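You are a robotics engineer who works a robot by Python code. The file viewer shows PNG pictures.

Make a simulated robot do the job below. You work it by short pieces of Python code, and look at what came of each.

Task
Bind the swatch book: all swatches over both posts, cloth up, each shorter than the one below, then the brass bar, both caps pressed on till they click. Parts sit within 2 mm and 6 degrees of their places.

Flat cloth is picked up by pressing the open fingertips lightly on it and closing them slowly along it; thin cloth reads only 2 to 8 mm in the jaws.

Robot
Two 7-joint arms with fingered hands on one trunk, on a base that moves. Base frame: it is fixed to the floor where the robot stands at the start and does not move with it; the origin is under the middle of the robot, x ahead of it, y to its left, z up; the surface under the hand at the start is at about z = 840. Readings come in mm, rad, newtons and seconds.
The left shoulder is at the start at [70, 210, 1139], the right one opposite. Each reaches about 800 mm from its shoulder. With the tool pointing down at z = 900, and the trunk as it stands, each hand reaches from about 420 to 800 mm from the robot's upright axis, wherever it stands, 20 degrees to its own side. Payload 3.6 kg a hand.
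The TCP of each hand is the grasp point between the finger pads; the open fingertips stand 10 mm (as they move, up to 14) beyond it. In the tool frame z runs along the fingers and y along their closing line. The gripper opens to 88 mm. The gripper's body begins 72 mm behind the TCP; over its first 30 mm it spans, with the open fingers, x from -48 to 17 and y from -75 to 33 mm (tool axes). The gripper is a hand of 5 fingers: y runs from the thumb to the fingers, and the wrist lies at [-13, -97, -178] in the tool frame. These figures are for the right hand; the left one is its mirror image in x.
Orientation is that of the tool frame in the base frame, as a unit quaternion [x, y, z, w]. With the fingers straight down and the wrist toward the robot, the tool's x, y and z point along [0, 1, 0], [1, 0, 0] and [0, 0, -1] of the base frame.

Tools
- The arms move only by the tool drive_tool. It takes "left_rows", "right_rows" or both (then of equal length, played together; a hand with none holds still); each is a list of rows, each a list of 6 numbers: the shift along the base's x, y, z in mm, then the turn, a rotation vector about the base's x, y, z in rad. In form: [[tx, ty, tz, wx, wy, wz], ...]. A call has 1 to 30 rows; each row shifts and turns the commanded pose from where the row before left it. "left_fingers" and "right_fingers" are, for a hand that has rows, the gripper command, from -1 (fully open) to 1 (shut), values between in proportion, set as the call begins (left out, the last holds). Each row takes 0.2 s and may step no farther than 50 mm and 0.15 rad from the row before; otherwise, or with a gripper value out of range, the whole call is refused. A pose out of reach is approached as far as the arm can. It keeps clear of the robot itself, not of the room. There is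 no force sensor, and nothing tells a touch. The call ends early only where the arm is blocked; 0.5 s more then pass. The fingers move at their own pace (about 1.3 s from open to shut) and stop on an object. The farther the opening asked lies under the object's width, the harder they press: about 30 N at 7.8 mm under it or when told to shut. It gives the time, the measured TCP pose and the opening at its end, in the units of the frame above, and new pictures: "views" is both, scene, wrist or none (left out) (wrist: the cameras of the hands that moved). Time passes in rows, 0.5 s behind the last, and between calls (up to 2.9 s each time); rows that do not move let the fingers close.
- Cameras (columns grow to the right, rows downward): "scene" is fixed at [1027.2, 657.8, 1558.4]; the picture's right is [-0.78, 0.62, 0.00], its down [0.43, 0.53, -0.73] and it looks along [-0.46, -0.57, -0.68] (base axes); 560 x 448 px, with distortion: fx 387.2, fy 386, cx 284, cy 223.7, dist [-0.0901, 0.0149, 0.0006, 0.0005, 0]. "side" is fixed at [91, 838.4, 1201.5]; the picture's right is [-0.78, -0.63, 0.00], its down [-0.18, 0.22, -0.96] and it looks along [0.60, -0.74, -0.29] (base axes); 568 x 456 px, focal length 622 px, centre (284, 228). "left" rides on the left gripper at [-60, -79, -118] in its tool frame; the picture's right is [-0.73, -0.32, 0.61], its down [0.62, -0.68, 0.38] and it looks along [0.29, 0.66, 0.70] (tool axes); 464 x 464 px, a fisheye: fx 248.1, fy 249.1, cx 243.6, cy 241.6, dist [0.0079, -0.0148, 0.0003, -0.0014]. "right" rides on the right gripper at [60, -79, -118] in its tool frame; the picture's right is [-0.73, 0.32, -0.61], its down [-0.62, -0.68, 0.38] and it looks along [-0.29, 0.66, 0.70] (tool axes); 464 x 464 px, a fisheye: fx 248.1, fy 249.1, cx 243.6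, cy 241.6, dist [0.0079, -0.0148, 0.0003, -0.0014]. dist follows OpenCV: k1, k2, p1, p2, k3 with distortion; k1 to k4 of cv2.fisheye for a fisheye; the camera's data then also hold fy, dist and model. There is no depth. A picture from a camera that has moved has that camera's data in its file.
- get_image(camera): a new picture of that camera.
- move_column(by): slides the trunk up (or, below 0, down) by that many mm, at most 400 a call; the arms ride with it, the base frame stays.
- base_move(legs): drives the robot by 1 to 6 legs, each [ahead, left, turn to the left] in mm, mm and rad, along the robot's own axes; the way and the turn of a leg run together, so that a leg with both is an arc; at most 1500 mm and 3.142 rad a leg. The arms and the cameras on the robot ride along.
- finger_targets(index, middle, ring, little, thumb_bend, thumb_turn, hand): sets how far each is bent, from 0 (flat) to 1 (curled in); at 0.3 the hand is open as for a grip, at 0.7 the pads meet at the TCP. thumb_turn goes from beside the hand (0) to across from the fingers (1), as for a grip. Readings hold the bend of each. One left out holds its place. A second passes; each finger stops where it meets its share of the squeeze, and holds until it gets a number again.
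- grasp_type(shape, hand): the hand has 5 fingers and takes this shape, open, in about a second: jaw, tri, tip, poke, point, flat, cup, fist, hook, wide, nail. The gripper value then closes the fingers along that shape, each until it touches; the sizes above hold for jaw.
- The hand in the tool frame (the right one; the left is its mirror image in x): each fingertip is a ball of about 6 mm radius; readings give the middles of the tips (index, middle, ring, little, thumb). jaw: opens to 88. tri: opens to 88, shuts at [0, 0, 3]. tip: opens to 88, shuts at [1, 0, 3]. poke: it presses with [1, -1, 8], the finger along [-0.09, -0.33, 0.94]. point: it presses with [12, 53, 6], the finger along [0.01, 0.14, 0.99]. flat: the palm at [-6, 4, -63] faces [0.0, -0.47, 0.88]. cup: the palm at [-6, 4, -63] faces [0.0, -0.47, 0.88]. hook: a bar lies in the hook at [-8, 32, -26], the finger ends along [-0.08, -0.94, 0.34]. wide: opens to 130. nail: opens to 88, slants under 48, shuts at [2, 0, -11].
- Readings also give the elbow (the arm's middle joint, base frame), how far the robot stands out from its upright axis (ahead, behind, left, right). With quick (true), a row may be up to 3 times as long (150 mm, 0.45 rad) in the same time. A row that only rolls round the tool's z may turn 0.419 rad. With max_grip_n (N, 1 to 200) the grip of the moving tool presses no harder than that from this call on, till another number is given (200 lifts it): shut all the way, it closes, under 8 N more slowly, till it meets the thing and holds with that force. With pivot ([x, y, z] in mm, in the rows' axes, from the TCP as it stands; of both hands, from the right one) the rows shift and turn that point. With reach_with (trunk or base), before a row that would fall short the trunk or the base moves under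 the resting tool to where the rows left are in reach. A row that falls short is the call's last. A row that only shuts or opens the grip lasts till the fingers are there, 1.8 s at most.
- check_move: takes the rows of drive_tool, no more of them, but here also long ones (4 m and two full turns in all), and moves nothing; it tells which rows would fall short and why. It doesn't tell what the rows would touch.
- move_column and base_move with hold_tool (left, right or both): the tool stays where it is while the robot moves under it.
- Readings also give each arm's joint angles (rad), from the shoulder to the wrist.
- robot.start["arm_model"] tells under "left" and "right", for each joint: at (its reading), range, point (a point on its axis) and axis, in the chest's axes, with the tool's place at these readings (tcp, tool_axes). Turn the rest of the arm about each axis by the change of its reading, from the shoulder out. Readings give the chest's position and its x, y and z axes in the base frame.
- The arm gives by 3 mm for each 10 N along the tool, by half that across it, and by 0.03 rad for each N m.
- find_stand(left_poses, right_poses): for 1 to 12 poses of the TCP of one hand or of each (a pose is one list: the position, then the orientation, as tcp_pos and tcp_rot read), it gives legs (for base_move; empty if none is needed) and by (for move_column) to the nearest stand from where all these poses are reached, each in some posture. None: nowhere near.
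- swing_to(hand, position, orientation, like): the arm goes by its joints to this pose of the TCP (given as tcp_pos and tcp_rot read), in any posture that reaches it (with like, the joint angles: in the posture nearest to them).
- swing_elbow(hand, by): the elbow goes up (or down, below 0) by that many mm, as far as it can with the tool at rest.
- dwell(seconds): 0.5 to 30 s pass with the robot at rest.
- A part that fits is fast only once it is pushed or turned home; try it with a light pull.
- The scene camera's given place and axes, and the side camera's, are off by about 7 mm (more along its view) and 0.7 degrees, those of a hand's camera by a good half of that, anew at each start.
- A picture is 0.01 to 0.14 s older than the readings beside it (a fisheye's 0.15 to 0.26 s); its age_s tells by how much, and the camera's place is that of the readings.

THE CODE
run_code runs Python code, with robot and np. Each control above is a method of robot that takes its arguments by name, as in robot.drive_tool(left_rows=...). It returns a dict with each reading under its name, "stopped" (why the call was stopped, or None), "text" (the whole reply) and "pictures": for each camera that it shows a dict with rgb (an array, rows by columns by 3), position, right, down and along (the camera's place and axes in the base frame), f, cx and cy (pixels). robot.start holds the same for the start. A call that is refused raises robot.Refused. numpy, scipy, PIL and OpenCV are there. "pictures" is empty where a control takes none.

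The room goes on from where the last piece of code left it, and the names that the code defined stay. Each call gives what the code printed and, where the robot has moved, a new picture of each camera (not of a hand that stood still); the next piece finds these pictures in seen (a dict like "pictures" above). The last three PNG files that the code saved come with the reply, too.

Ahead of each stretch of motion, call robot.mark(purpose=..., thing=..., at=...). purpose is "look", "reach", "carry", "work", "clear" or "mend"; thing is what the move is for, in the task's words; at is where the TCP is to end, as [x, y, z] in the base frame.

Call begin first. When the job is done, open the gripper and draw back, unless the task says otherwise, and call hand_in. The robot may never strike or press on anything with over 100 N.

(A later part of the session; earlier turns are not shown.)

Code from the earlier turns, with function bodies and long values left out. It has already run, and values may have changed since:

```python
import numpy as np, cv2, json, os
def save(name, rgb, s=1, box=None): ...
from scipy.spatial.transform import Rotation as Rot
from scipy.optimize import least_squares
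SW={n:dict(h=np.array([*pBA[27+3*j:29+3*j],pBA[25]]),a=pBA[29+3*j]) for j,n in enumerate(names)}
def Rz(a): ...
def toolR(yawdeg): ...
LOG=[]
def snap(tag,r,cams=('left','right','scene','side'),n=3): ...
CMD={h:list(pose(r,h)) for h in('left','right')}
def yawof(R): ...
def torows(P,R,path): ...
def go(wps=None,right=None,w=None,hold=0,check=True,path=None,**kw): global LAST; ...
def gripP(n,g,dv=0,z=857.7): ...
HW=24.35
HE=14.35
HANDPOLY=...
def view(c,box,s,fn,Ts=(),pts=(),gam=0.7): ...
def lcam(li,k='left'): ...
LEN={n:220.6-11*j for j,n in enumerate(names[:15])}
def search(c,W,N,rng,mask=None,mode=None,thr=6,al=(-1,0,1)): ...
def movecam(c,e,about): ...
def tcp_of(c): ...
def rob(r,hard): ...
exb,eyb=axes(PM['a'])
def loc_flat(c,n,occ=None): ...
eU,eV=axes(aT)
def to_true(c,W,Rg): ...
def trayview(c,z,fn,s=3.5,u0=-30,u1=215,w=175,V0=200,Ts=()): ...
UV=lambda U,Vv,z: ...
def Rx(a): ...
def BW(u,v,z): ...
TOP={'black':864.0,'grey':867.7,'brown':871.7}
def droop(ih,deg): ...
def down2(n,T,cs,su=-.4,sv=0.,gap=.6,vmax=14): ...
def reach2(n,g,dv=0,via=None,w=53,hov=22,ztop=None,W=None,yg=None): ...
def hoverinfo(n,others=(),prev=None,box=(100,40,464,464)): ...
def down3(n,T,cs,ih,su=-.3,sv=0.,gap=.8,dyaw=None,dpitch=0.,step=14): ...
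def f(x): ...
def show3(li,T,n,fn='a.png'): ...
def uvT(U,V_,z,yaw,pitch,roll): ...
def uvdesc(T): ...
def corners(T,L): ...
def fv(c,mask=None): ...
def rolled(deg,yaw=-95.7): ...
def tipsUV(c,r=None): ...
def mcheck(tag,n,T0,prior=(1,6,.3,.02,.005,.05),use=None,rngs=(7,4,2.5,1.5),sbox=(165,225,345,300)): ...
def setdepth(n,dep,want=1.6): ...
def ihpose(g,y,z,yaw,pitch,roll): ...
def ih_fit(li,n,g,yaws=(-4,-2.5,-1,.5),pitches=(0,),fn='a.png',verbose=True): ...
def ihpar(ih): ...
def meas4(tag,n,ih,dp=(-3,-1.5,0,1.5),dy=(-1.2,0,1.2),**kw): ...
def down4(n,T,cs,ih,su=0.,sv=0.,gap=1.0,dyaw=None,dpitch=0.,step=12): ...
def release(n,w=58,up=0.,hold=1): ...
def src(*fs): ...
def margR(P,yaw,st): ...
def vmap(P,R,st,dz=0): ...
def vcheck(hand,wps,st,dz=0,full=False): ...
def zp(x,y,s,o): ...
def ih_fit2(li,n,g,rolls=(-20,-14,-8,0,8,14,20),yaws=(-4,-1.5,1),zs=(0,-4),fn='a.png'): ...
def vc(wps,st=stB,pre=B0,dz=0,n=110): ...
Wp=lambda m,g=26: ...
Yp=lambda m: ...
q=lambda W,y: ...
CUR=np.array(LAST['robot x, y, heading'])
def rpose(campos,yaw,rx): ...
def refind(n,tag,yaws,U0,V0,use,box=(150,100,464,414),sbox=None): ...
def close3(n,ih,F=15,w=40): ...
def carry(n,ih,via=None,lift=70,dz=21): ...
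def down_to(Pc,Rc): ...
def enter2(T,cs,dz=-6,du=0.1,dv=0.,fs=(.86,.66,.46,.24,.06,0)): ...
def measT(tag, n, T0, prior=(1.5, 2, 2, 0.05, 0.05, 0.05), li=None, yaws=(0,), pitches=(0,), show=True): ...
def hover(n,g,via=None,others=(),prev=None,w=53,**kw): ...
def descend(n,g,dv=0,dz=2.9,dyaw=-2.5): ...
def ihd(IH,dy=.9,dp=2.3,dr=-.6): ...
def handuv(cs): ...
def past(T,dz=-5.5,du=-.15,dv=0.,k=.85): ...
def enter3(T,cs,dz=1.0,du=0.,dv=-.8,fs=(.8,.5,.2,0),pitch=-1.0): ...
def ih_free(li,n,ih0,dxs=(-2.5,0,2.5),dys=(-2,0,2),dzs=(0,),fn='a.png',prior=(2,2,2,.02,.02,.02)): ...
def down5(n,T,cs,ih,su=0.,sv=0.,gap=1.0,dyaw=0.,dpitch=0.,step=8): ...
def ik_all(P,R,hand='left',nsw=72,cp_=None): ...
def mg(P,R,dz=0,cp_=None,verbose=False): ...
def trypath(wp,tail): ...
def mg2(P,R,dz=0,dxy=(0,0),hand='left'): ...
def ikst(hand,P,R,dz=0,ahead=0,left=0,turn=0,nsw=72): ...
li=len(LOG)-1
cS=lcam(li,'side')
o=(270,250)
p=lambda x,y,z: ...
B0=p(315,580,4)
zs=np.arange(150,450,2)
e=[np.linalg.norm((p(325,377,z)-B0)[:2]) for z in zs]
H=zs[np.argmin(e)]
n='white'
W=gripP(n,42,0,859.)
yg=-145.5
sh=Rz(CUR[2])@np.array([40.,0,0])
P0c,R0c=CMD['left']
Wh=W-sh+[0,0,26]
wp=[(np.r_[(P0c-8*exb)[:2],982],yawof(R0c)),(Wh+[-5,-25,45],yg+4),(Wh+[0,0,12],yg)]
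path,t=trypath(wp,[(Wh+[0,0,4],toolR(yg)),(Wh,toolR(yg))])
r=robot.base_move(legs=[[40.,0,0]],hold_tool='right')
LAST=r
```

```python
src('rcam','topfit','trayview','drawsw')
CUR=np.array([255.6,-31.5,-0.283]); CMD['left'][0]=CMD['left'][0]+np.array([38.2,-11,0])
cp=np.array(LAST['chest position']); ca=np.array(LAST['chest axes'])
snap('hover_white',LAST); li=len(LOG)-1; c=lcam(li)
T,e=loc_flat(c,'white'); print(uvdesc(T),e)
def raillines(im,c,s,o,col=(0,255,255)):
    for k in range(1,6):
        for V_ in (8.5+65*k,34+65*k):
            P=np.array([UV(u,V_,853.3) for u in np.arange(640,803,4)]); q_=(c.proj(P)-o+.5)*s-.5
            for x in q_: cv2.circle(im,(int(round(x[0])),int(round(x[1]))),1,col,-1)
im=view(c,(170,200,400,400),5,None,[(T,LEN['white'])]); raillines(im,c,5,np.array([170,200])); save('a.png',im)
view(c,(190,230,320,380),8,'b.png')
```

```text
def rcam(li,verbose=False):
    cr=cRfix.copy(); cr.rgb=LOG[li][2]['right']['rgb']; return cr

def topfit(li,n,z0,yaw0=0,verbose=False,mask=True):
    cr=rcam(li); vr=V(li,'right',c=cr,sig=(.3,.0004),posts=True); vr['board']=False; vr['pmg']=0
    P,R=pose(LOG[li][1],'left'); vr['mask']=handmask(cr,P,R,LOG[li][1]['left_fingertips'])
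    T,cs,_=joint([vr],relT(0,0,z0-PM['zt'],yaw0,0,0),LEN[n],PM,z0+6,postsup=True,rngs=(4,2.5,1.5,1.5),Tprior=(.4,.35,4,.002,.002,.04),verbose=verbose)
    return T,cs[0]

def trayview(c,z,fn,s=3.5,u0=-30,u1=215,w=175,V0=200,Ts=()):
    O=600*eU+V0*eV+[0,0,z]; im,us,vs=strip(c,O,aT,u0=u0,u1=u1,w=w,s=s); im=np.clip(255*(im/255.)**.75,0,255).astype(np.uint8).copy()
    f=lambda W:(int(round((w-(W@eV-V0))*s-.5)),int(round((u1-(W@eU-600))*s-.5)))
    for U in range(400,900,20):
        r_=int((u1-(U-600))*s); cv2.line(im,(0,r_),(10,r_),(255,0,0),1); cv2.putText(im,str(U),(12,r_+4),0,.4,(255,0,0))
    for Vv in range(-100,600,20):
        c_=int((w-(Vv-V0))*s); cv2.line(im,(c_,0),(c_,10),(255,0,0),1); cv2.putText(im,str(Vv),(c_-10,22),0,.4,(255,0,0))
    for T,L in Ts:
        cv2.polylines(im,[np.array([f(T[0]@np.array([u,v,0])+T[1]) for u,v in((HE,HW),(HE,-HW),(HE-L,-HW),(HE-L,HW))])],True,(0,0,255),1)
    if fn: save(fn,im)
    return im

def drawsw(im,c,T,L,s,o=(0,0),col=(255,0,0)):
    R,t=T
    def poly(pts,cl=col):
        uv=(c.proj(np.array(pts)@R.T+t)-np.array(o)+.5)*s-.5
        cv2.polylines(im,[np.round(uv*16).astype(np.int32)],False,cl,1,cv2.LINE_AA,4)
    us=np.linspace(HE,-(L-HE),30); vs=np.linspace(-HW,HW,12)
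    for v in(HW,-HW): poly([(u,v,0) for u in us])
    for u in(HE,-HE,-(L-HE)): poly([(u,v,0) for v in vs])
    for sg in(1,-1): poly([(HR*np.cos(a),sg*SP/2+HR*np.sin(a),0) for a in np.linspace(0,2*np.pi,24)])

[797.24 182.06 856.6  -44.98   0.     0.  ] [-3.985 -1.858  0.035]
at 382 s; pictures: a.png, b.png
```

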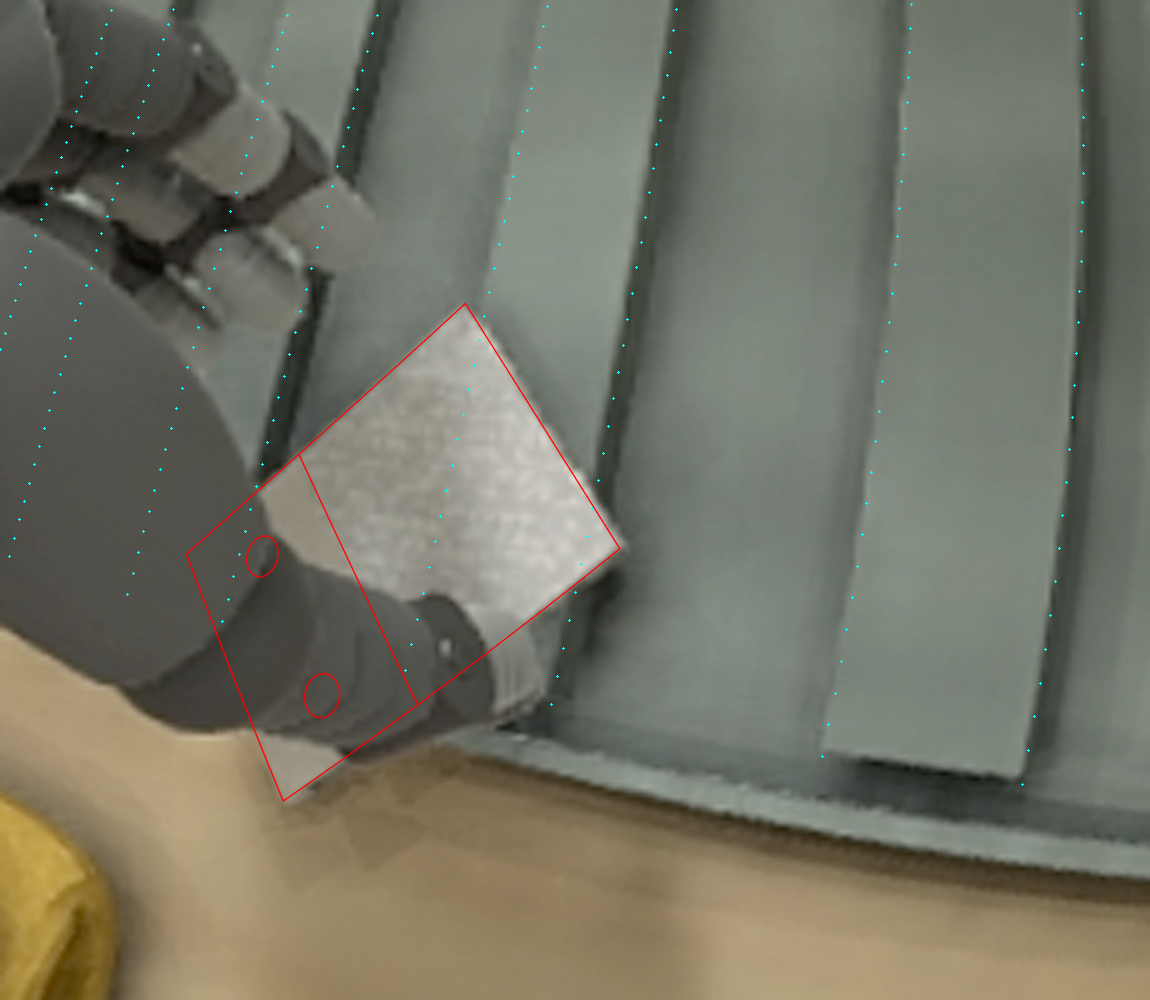

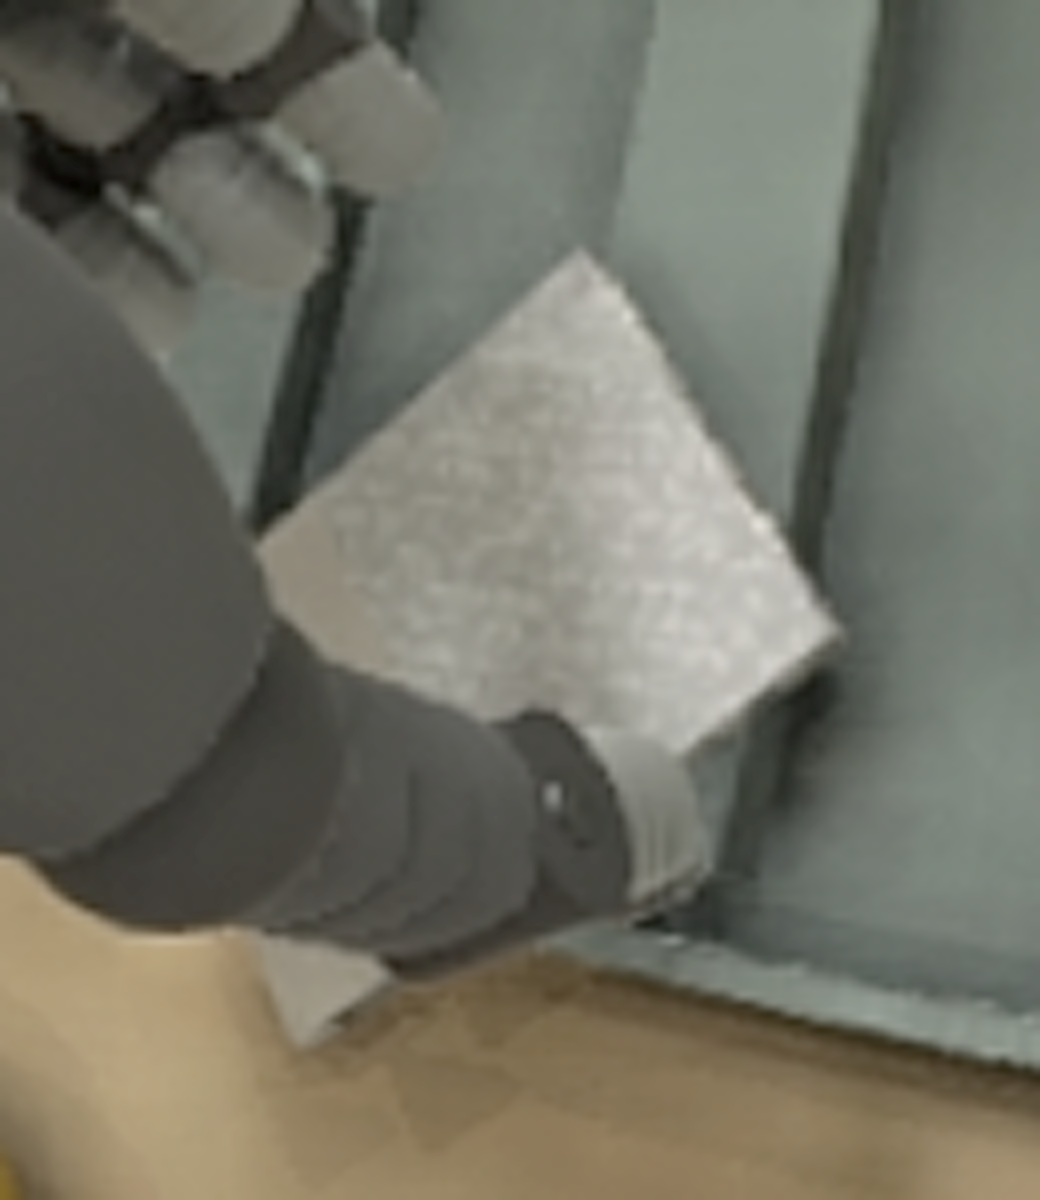

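```python
o=(190,230)
def uvp(x,y,z,s=8,o=o,c=c): P=c.atz(zp(x,y,s,o)[None],z)[0]; return np.round([P@eU,P@eV],1)
print('corners',uvp(582,247,856.6),uvp(838,630,856.6),uvp(298,1040,856.6),'edge',uvp(260,545,856.6),uvp(683,750,856.6))
print('model',corners(T,LEN['white']))
print('rail 3 left top edge',[uvp(x,y,853.3) for x,y in((882,0),(795,500),(722,860))],'bottom',[uvp(x,y,845.3) for x,y in((912,0),(822,550),(745,880))])
print('rail 3 right edge',[uvp(x,y,853.3) for x,y in((655,0),(612,240))])
print('rail 2 left edge',[uvp(x,y,853.3) for x,y in((315,220),(252,510))])
print('rail 4',[uvp(x,y,853.3,5,(170,200)) for x,y in((827,748),(1022,777),(1078,300),(893,300))])
print('rim',[uvp(x,y,850,5,(170,200)) for x,y in((700,775),(700,797),(1100,843),(1100,868))])
print(tipsUV(c))
trayview(c,853.3,'a.png',s=7,u0=130,u1=240,w=70,V0=205,Ts=[]);
```

```text
corners [743.3 201.6] [776.8 236.7] [824.3 189.8] edge [776.9 169. ] [789.  224.2]
model [[824.6, 189.1, 856.6], [790.2, 154.7, 856.6], [777.5, 236.2, 856.6], [743.1, 201.8, 856.6]]
rail 3 left top edge [array([717. , 228.2]), array([765.4, 228.3]), array([797.7, 228.5])] bottom [array([713.1, 227.1]), array([768.4, 227.6]), array([799.3, 226.7])]
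rail 3 right edge [array([715.2, 201.6]), array([741.4, 202.5])]
rail 2 left edge [array([739.6, 161.6]), array([772.9, 163.3])]
rail 4 [array([798.9, 268.9]), array([799.2, 293.8]), array([741.2, 293.9]), array([741. , 268.8])]
rim [array([805.4, 251.5]), array([808.3, 252.2]), array([806.1, 304.6]), array([809. , 305.2])]
[[742.6, 198.6, 885.0], [751.9, 188.1, 884.3], [760.3, 176.6, 887.6], [765.7, 166.3, 899.1], [796.0, 237.3, 884.5]]
at 382 s; pictures: a.png
```

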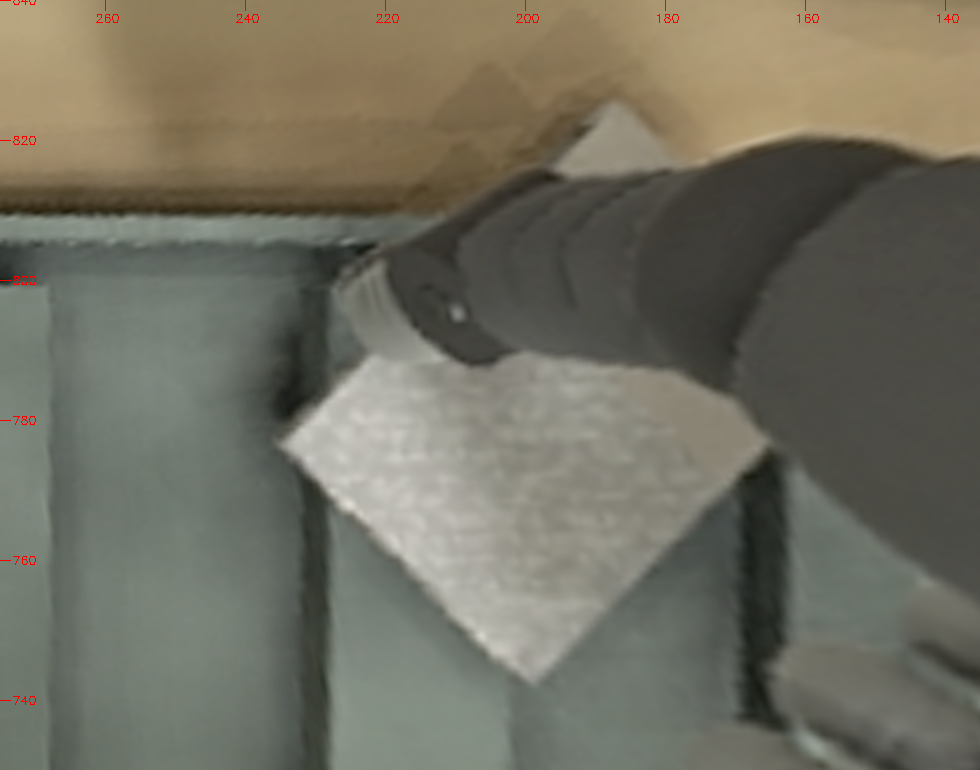

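```python
SW['white']=dict(h=T[1],a=np.arctan2(T[0][1,0],T[0][0,0]))
W=gripP('white',40,5.6,859.3); print('target UV',W@eU,W@eV)
Pc,Rc=to_true(c,W,toolR(-131.7)); Pc[2]=858.4; P0c,R0c=CMD['left']; print(Pc,yawof(Rc))
from scipy.spatial.transform import Slerp
sl=Slerp([0,1],Rot.from_matrix([R0c,Rc])); h=P0c[2]-Pc[2]
path=[(np.r_[(P0c+(Pc-P0c)*a)[:2],Pc[2]+h*b],sl(a).as_matrix()) for a,b in ((.42,.92),(.85,.76),(1,.55),(1,.33),(1,.13),(1,0))]
go(path=path,w=70,hold=1)
snap('at_white',LAST,('left','side')); li=len(LOG)-1; c=lcam(li); T,e=loc_flat(c,'white'); print(uvdesc(T),e.round(2)); print(tipsUV(c))
im=view(c,(170,180,400,400),5,None,[(T,LEN['white'])]); raillines(im,c,5,np.array([170,180])); save('a.png',im)
view(lcam(li,'side'),(180,220,280,280),10,'b.png');
```

```text
target UV 772.902018499367 214.2989095761867
[792.149 135.803 858.4  ] -131.6810420206857
t=384.1 left pos [791.5 134.7 860.6] cmd [792.15 135.8  858.4 ] yaw -131.84/-131.68 zaxis [-0.005 -0.002] w 70.1 stopped None
[797.24 182.06 856.6  -44.98   0.     0.  ] [0. 0. 0.]
[[746.7, 183.7, 857.4], [756.2, 174.6, 857.7], [767.9, 165.7, 861.0], [777.4, 157.6, 874.0], [798.3, 246.5, 857.2]]
at 384 s; pictures: scene, left, side, a.png, b.png
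```

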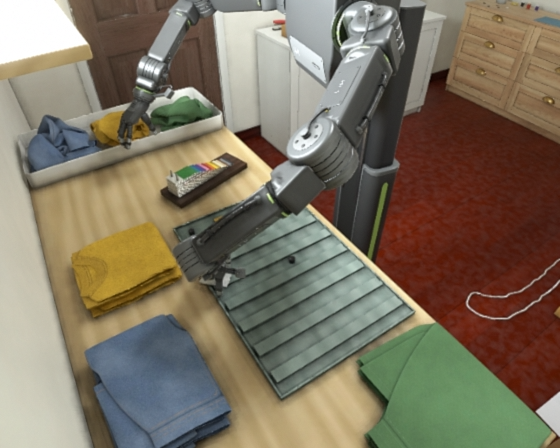

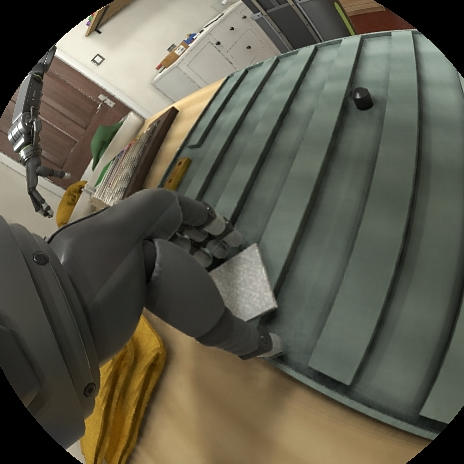

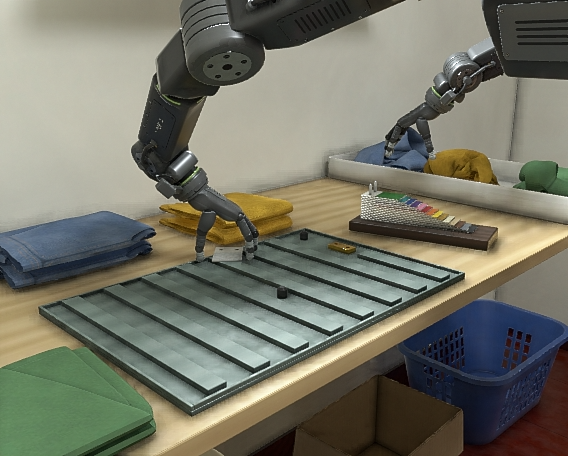

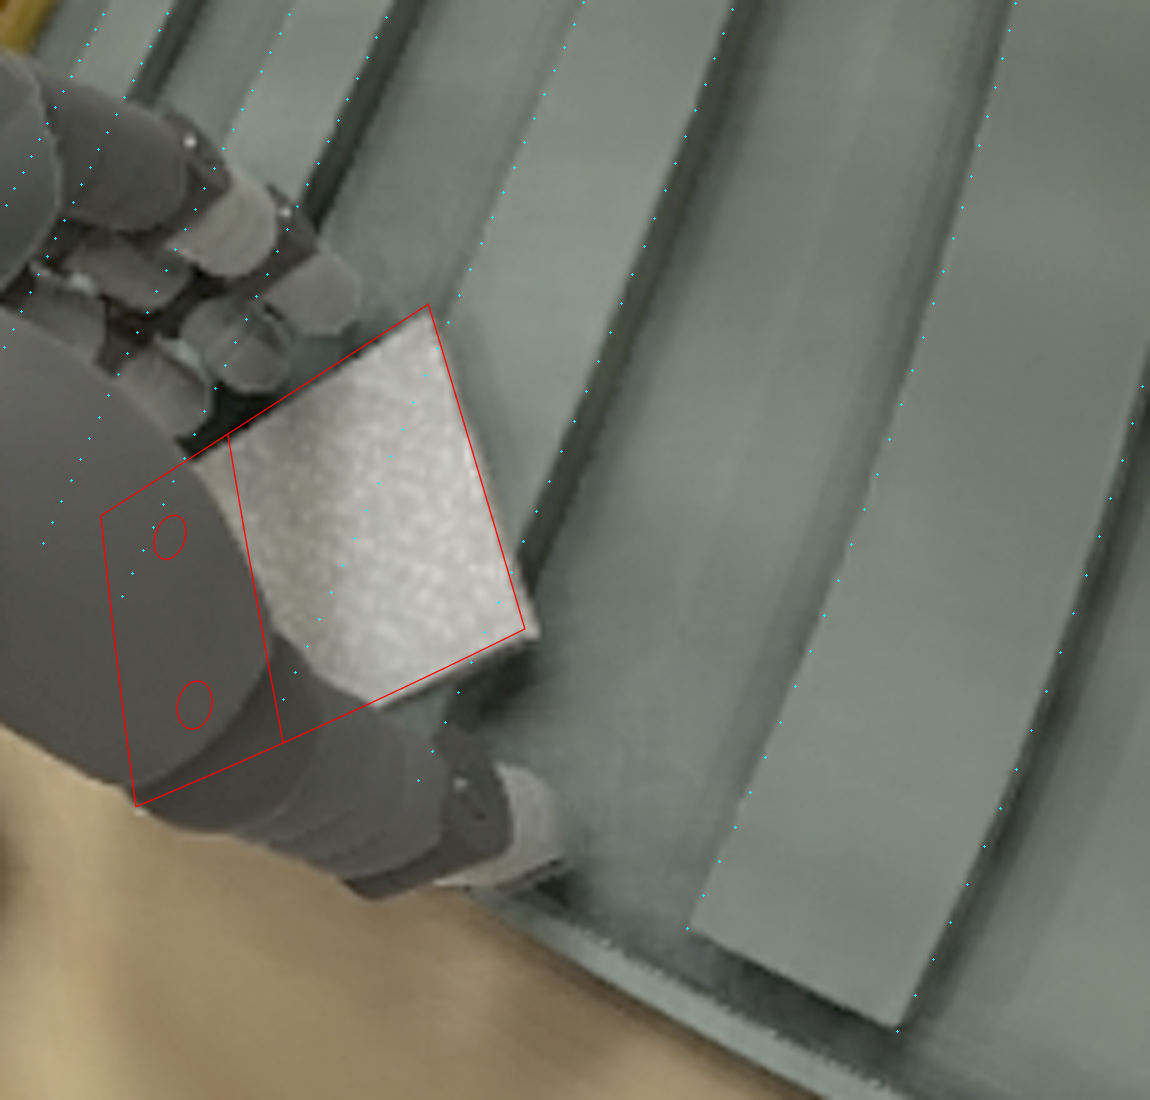

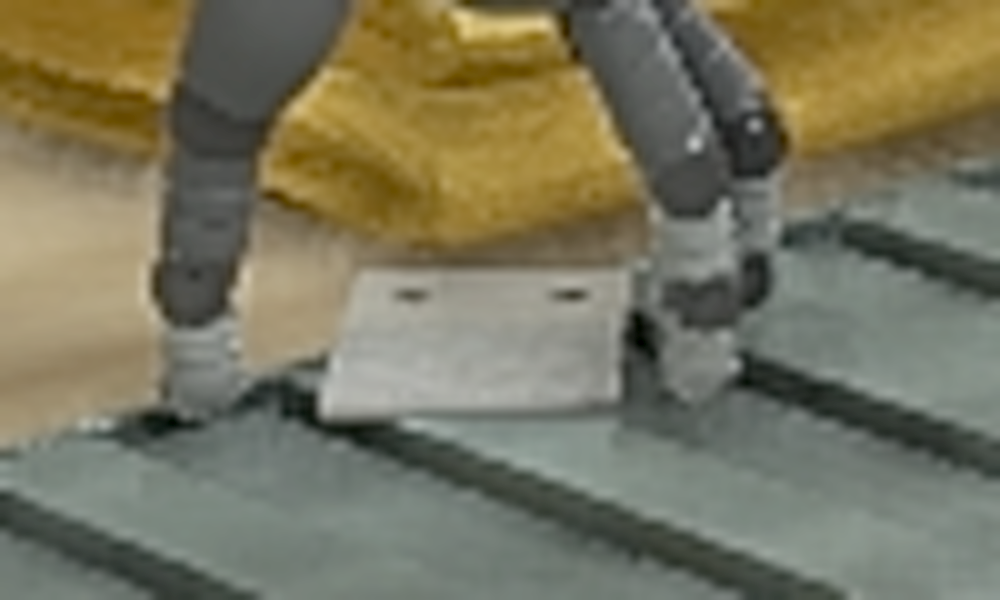

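```python
def railpts(k,V0,pitch,da,Us): return np.array([UV(u,V0+pitch*k+da*(u-700),853.3) for u in Us])
def railfit(lis,extra=None,verbose=True,ks=range(0,8)):
    cs0=[lcam(i) for i in lis]; ab=[tcp_of(c)[0] for c in cs0]; x=np.r_[33.3,65.1,0,np.zeros(6*len(lis))]
    for rng in (2.5,1.5,1.2):
        obs=[]
        for j,c0 in enumerate(cs0):
            c=movecam(c0,x[3+6*j:9+6*j],ab[j])
            for k in ks:
                if k==0: continue
                Vk=x[0]+x[1]*k
                Us=np.arange(520,792,5.)
                if k==3: Us=Us[Us<745]
                if k==2: Us=Us[Us<750]
                side=1 if c.pos@eV>Vk-5 else -1
                if side<0: continue
                Wp_=railpts(k,x[0],x[1],x[2],Us); ok,m,nn=search(c,Wp_,np.tile(eV,(len(Us),1)),rng,HANDPOLY,mode=np.ones(len(Us),int),thr=10)
                dep=np.linalg.norm(c.proj(Wp_)-c.proj(Wp_-[0,0,8]),axis=1)
                wid=np.abs(((c.proj(Wp_)-c.proj(Wp_-[0,0,8]))*nn).sum(1)); ok&=wid>2.2
                if ok.any(): obs.append((j,k,Us[ok],m[ok],nn[ok]))
        def f(x):
            cs=[movecam(c0,x[3+6*j:9+6*j],ab[j]) for j,c0 in enumerate(cs0)]
            r=np.concatenate([((cs[j].proj(railpts(k,x[0],x[1],x[2],Us))-m)*nn).sum(1)/.5 for j,k,Us,m,nn in obs])
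            return np.r_[rob(r,rng<2)*.6,(x[1]-65.1)/.5,x[2]/.01,(x[3:].reshape(-1,6)/[.8,.8,.8,.0015,.0015,.0015]).ravel(),extra(cs) if extra else []]
        s=least_squares(f,x,x_scale=np.r_[1,1,.005,np.tile([1,1,1,.005,.005,.005],len(lis))]); x=s.x
    cs=[movecam(c0,x[3+6*j:9+6*j],ab[j]) for j,c0 in enumerate(cs0)]; sg=np.sqrt(np.diag(np.linalg.inv(s.jac.T@s.jac)))
    if verbose:
        print('rail left edge V0,pitch,da',x[:3].round(3),sg[:3].round(2),[(j,k,len(U)) for j,k,U,_,_ in obs])
        for j,c in enumerate(cs): P=tcp_of(c)[0]; print(LOG[lis[j]][0],'shift',x[3+6*j:6+6*j].round(2),sg[3+6*j:6+6*j].round(2),'TCP U,V,z',np.round([P@eU,P@eV,P[2]],2))
    return cs,x
cs_,x_=railfit([168,169,175,176,li-1,li])
c=cs_[-1]; o=(170,180)
print([uvp(x,y,856.6,5,o,c) for x,y in ((428,313),(537,632),(196,462),(375,708))])
print([uvp(x,y,856.6,8,(190,230),cs_[-2]) for x,y in ((582,247),(838,630),(260,545),(683,750))])
print(tipsUV(c))
```

```text
rail left edge V0,pitch,da [33.384 65.123  0.002] [0.62 0.16 0.  ] [(0, 1, 40), (1, 1, 38), (2, 4, 13), (3, 4, 9), (4, 1, 18), (4, 2, 24), (4, 3, 23), (5, 1, 32), (5, 2, 35), (5, 3, 35), (5, 4, 12)]
hover_teal shift [-0.05  0.41 -0.15] [0.72 0.53 0.74] TCP U,V,z [740.8   85.47 879.51]
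at_teal shift [ 0.01 -0.68  0.53] [0.68 0.53 0.71] TCP U,V,z [740.71  79.66 859.25]
hover_green shift [ 0.06  0.39 -0.1 ] [0.72 0.46 0.78] TCP U,V,z [515.48 413.23 877.15]
at_green shift [-0.12 -1.2   0.33] [0.75 0.46 0.78] TCP U,V,z [514.86 412.09 858.18]
hover_white shift [-0.37  0.69 -0.57] [0.69 0.44 0.66] TCP U,V,z [769.89 216.39 887.01]
at_white shift [0.45 0.39 0.37] [0.63 0.41 0.47] TCP U,V,z [774.03 213.29 861.33]
[array([744.6, 202.6]), array([777.7, 238.2]), array([776.1, 171.1]), array([794.7, 221. ])]
[array([743. , 202.7]), array([776.4, 237.7]), array([776.5, 170.2]), array([788.6, 225.2])]
[[747.1, 184.2, 857.8], [756.6, 175.0, 858.1], [768.3, 166.1, 861.4], [777.8, 158.1, 874.4], [798.7, 246.9, 857.5]]
at 384 s; pictures: none, as the robot has not moved
```

```python
P0c,R0c=CMD['left']; d=1.5*eV-.8*eU+np.array([0,0,-1.9])
go(path=[(P0c+d,R0c)],hold=1,check=False)
snap('at_white2',LAST,('left','side')); li=len(LOG)-1
cs_,x_=railfit([168,169,175,176,li-2,li-1,li]); c=cs_[-1]; print(tipsUV(c))
im=view(c,(170,180,400,400),5,None,[(T,LEN['white'])]); raillines(im,c,5,np.array([170,180])); save('a.png',im)
```

```text
t=384.6 left pos [791.3 134.3 860.4] cmd [791.5  137.38 856.5 ] yaw -131.84/-131.68 zaxis [-0.003 -0.003] w 70.1 stopped None
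rail left edge V0,pitch,da [32.735 65.333  0.002] [0.58 0.14 0.  ] [(0, 1, 39), (1, 1, 38), (2, 4, 13), (3, 4, 9), (4, 1, 18), (4, 2, 24), (4, 3, 23), (5, 1, 32), (5, 2, 35), (5, 3, 35), (5, 4, 12), (6, 1, 32), (6, 2, 36), (6, 3, 36), (6, 4, 14)]
hover_teal shift [-0.05  0.02 -0.  ] [0.73 0.52 0.73] TCP U,V,z [740.84  85.09 879.65]
at_teal shift [ 0.05 -1.06  0.67] [0.68 0.52 0.71] TCP U,V,z [740.8   79.29 859.39]
hover_green shift [ 0.1   0.46 -0.12] [0.72 0.43 0.78] TCP U,V,z [515.51 413.3  877.13]
at_green shift [-0.1  -1.13  0.31] [0.75 0.43 0.78] TCP U,V,z [514.88 412.16 858.16]
hover_white shift [-0.07  0.73 -0.37] [0.68 0.42 0.66] TCP U,V,z [770.18 216.46 887.21]
at_white shift [0.84 0.62 0.74] [0.61 0.37 0.47] TCP U,V,z [774.4  213.55 861.7 ]
at_white2 shift [-1.35  0.42 -1.01] [0.61 0.37 0.45] TCP U,V,z [771.5  213.7  860.45]
[[744.5, 184.6, 856.9], [754.1, 175.4, 857.3], [765.9, 165.1, 860.4], [775.3, 158.5, 873.6], [796.2, 247.3, 856.7]]
at 385 s; pictures: scene, side, a.png
```

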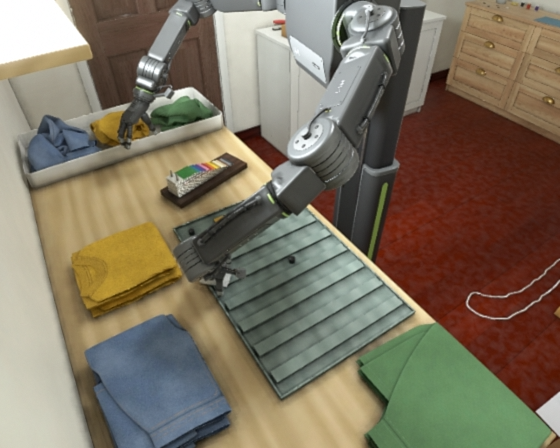

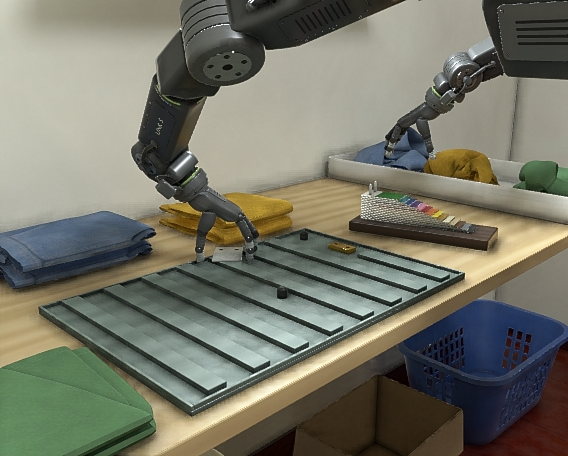

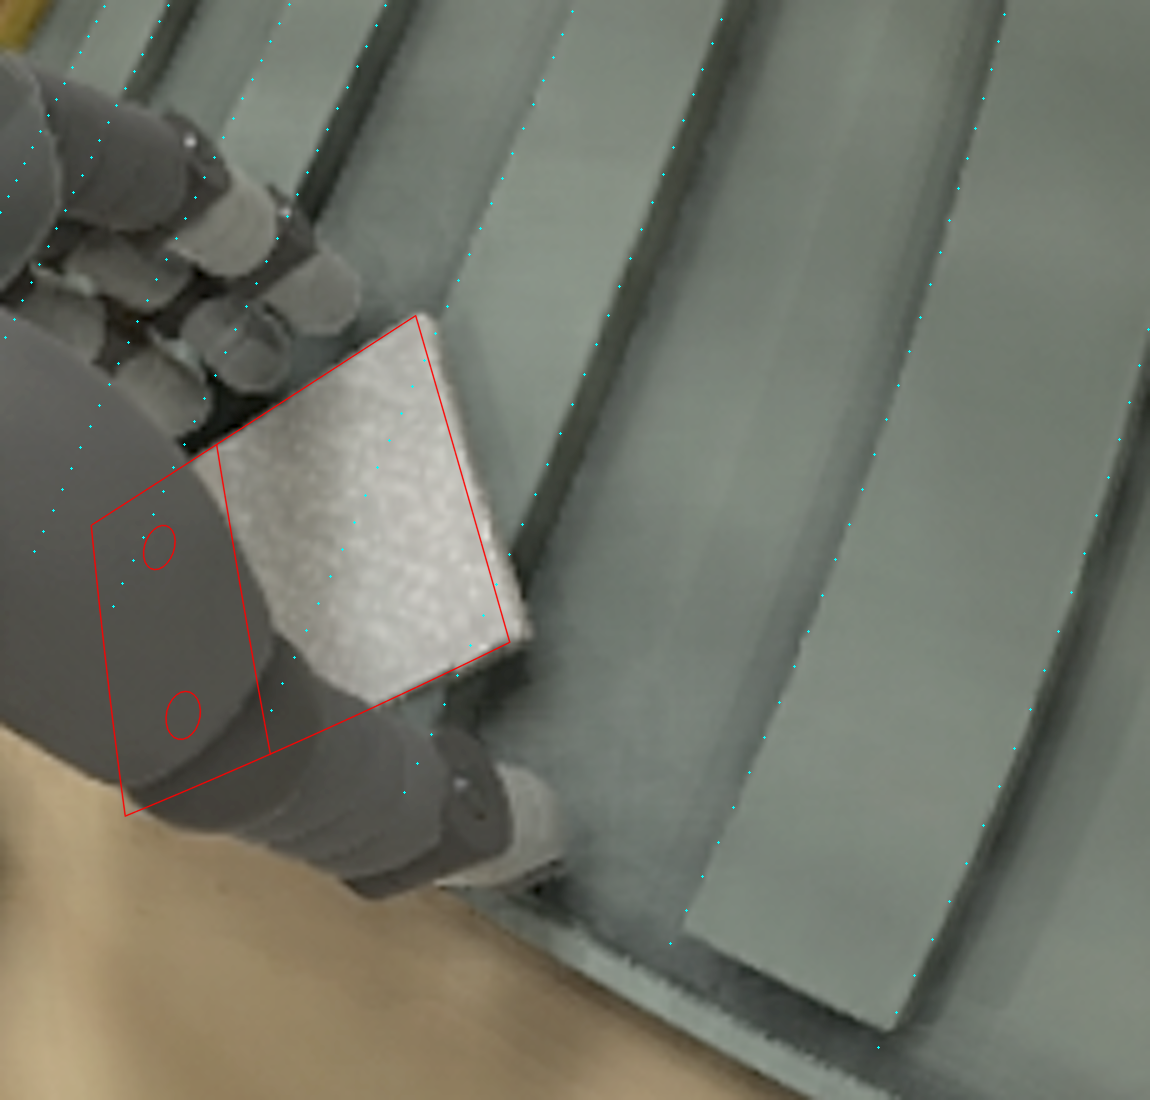

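```python
def relmove(c0,c1,z=850,mask=HANDPOLY,box=(200,60,460,440)):
    g0,g1=[cv2.cvtColor(np.asarray(c.rgb).astype(np.uint8),cv2.COLOR_RGB2GRAY) for c in (c0,c1)]
    m=np.zeros_like(g0); m[box[1]:box[3],box[0]:box[2]]=255
    p=cv2.goodFeaturesToTrack(g0,400,.004,5,mask=m); q_,st,_=cv2.calcOpticalFlowPyrLK(g0,g1,p,None,winSize=(13,13),maxLevel=2); p=p[:,0];q_=q_[:,0]
    k=(st[:,0]>0)&~mask.contains_points(p)&(np.hypot(*(p-[c0.cx,c0.cy]).T)<235); p,q_=p[k].astype(float),q_[k].astype(float)
    Wd=c0.atz(p,z); k=(Wd@eU>470)&(Wd@eU<830)&(Wd@eV>-20)&(Wd@eV<500); p,q_,Wd=p[k],q_[k],Wd[k]; ab=tcp_of(c0)[0]
    s=least_squares(lambda e:np.r_[rob((movecam(c0,e,ab).proj(Wd)-q_).ravel()/.3,True),e[3:]/.004],np.zeros(6),x_scale=[1,1,1,.005,.005,.005]); return s.x,len(p)
e,k=relmove(lcam(li-1),lcam(li)); print('moved U,V,z',np.round([e[:3]@eU,e[:3]@eV,e[2]],2),(e[3:]*1e3).round(1),k)
a=view(lcam(li-1,'side'),(188,240,228,272),20,None); b=view(lcam(li,'side'),(188,240,228,272),20,None); d=view(lcam(li-2,'side'),(188,240,228,272),20,None)
save('a.png',np.concatenate([d,a,b],1)); view(lcam(li),(230,320,310,390),12,'b.png',gam=.55)
print(LOG[li-1][1]['left_joint angles'],LOG[li][1]['left_joint angles'])
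```

```text
moved U,V,z [-0.34  0.16 -0.98] [-0.7 -1.6 -1. ] 289
[1.129, 0.778, -1.819, 0.942, 2.311, -1.218, -2.169] [1.126, 0.782, -1.817, 0.942, 2.311, -1.216, -2.173]
at 385 s; pictures: b.png
```

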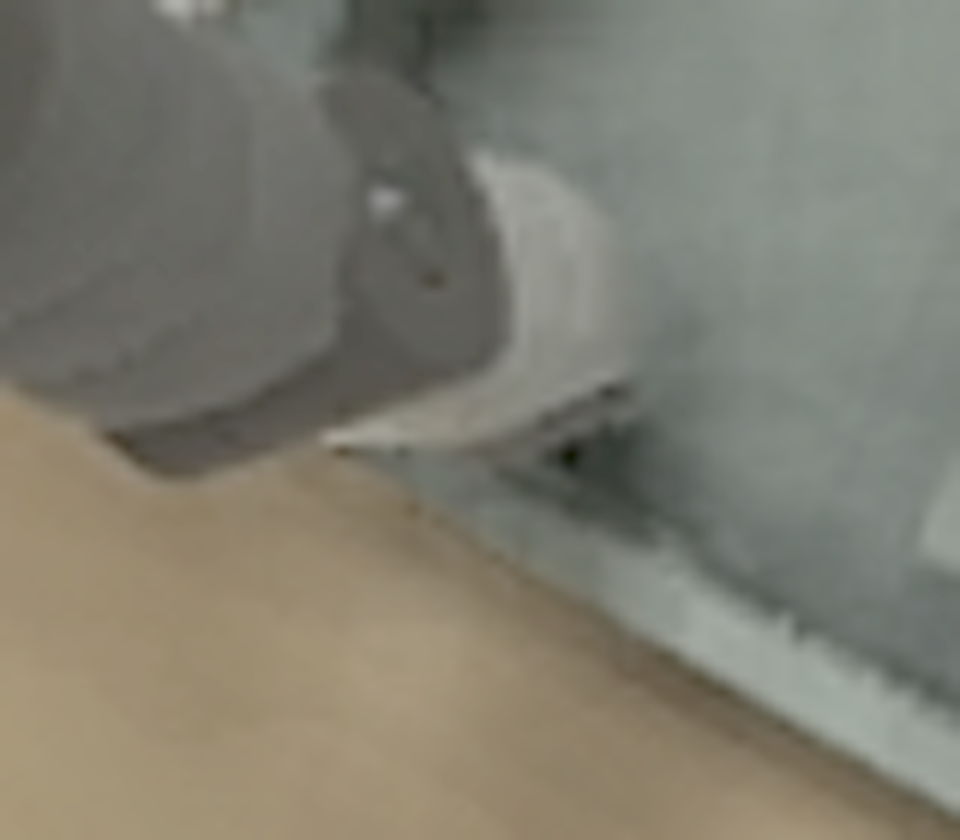

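```python
P0c,R0c=CMD['left']; d=-.4*eV+np.array([0,0,1.1])
go(path=[(P0c+d,R0c)],w=40,hold=2,check=False,max_grip_n=15); snap('grip_white',LAST,('left','side')); li=len(LOG)-1; print(LAST['left_fingertips'])
a=view(lcam(li),(170,180,370,380),5,None); b=view(lcam(li,'side'),(180,200,280,300),10,None); save('a.png',np.concatenate([a,b],1))
```

```text
t=385.8 left pos [790.1 136.3 858.6] cmd [791.46 136.98 857.6 ] yaw -131.69/-131.68 zaxis [0.001 0.002] w 42.2 stopped None
[[-5.7, 27.2, 2.8], [9.5, 26.8, 3.6], [23.1, 27.0, 0.1], [35.4, 24.2, -9.7], [-0.4, -28.3, 2.7]]
at 386 s; pictures: scene, left, side, a.png
```

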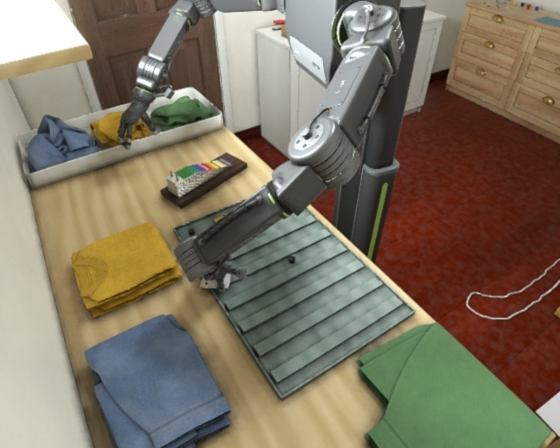

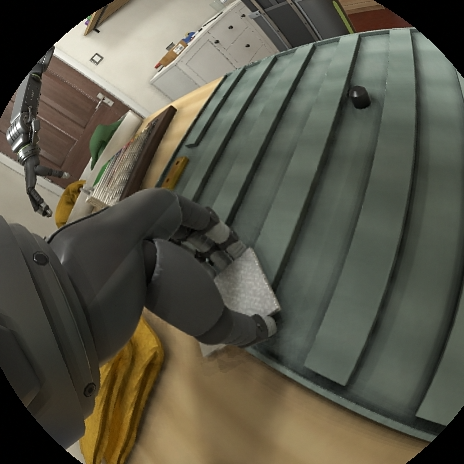

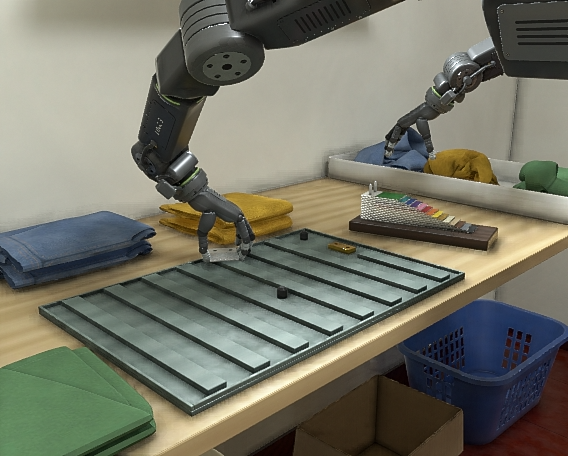

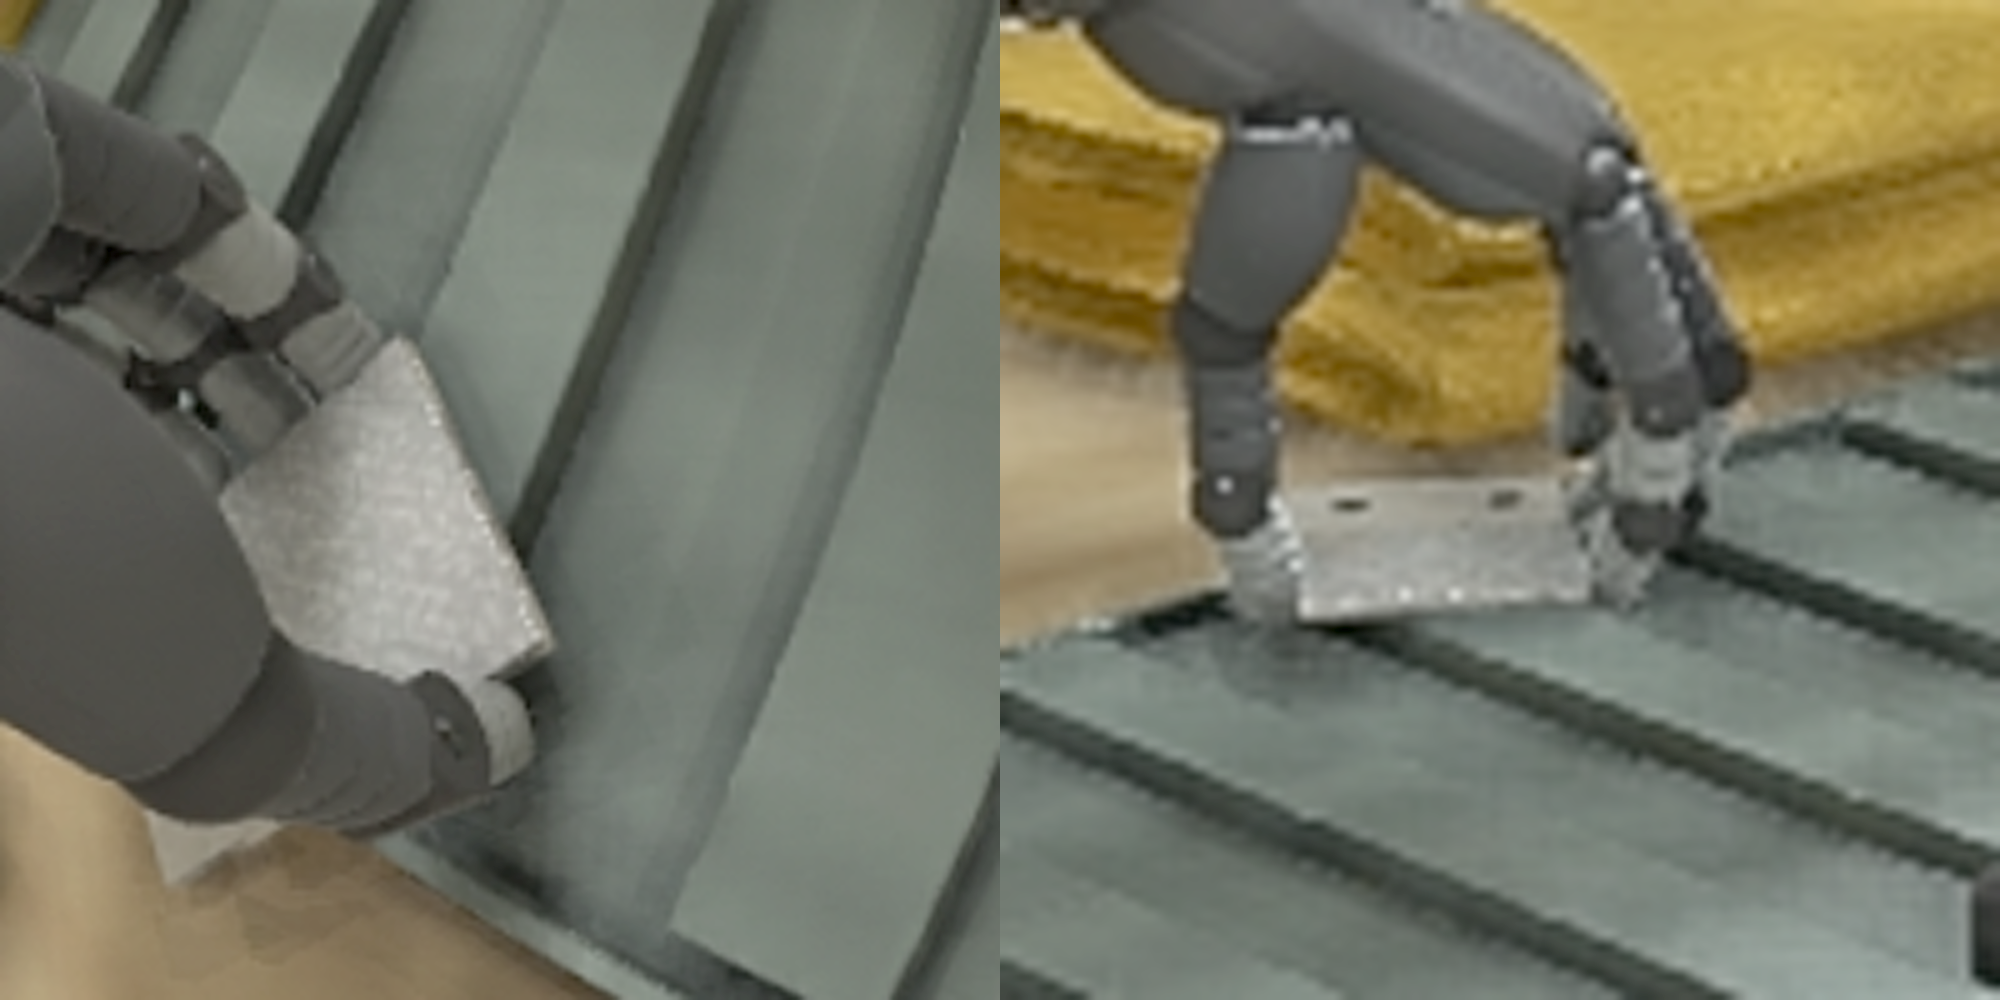

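```python
L=LEN['white']; c=lcam(li); P,R=tcp_of(c)
pts=np.array([[HE-L,-HW,0],[HE-L,HW,0],[HE,HW,0]]); px_=np.array([zp(x,y,5,(170,180)) for x,y in ((398,338),(545,636),(170,882))])
def f(x):
    ih=ihpose(*x); return np.r_[(c.proj((pts@ih[0].T+ih[1])@R.T+P)-px_).ravel()/.5,x[4]/3,x[5]/2]
s=least_squares(f,[42,-2,2,-3,0,0]); print(s.x.round(2),s.fun.round(2))
IH=ih_free(li,'white',ihpose(*s.x),dxs=(-1,0,1),dys=(0,),prior=(1.5,1.5,1.5,.03,.03,.03))
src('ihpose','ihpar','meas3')
```

```text
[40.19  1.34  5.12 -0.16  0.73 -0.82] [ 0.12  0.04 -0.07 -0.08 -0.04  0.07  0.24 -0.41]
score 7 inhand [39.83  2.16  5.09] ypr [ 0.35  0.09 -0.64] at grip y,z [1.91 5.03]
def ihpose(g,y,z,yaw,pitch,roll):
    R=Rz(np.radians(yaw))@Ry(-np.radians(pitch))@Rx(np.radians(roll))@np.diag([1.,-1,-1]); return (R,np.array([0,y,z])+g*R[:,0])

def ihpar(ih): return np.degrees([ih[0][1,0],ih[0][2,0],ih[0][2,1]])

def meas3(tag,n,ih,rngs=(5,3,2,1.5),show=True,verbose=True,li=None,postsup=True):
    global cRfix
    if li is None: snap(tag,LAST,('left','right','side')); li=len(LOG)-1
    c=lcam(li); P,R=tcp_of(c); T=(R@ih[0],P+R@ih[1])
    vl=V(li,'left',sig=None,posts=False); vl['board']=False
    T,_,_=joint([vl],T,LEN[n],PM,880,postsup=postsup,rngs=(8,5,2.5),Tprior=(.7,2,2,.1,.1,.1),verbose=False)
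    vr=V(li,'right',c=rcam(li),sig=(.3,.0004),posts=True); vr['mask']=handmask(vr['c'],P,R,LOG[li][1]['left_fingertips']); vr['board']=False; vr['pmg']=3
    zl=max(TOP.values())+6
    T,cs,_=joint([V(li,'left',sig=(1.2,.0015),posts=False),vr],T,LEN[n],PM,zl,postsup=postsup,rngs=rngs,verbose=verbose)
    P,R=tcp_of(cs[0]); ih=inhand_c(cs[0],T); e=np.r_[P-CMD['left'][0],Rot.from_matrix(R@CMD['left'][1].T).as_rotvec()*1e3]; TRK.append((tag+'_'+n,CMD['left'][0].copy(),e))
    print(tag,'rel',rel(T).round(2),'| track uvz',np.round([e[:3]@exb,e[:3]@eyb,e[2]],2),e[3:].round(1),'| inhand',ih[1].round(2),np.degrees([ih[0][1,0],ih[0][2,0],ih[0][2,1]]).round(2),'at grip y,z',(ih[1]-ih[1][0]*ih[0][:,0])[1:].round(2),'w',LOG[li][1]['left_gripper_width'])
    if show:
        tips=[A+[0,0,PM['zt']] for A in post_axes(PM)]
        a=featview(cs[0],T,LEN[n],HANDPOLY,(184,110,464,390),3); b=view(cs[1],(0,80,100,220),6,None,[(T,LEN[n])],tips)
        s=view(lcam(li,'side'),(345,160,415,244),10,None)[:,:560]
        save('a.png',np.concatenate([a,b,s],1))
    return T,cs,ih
at 386 s; pictures: a.png
```

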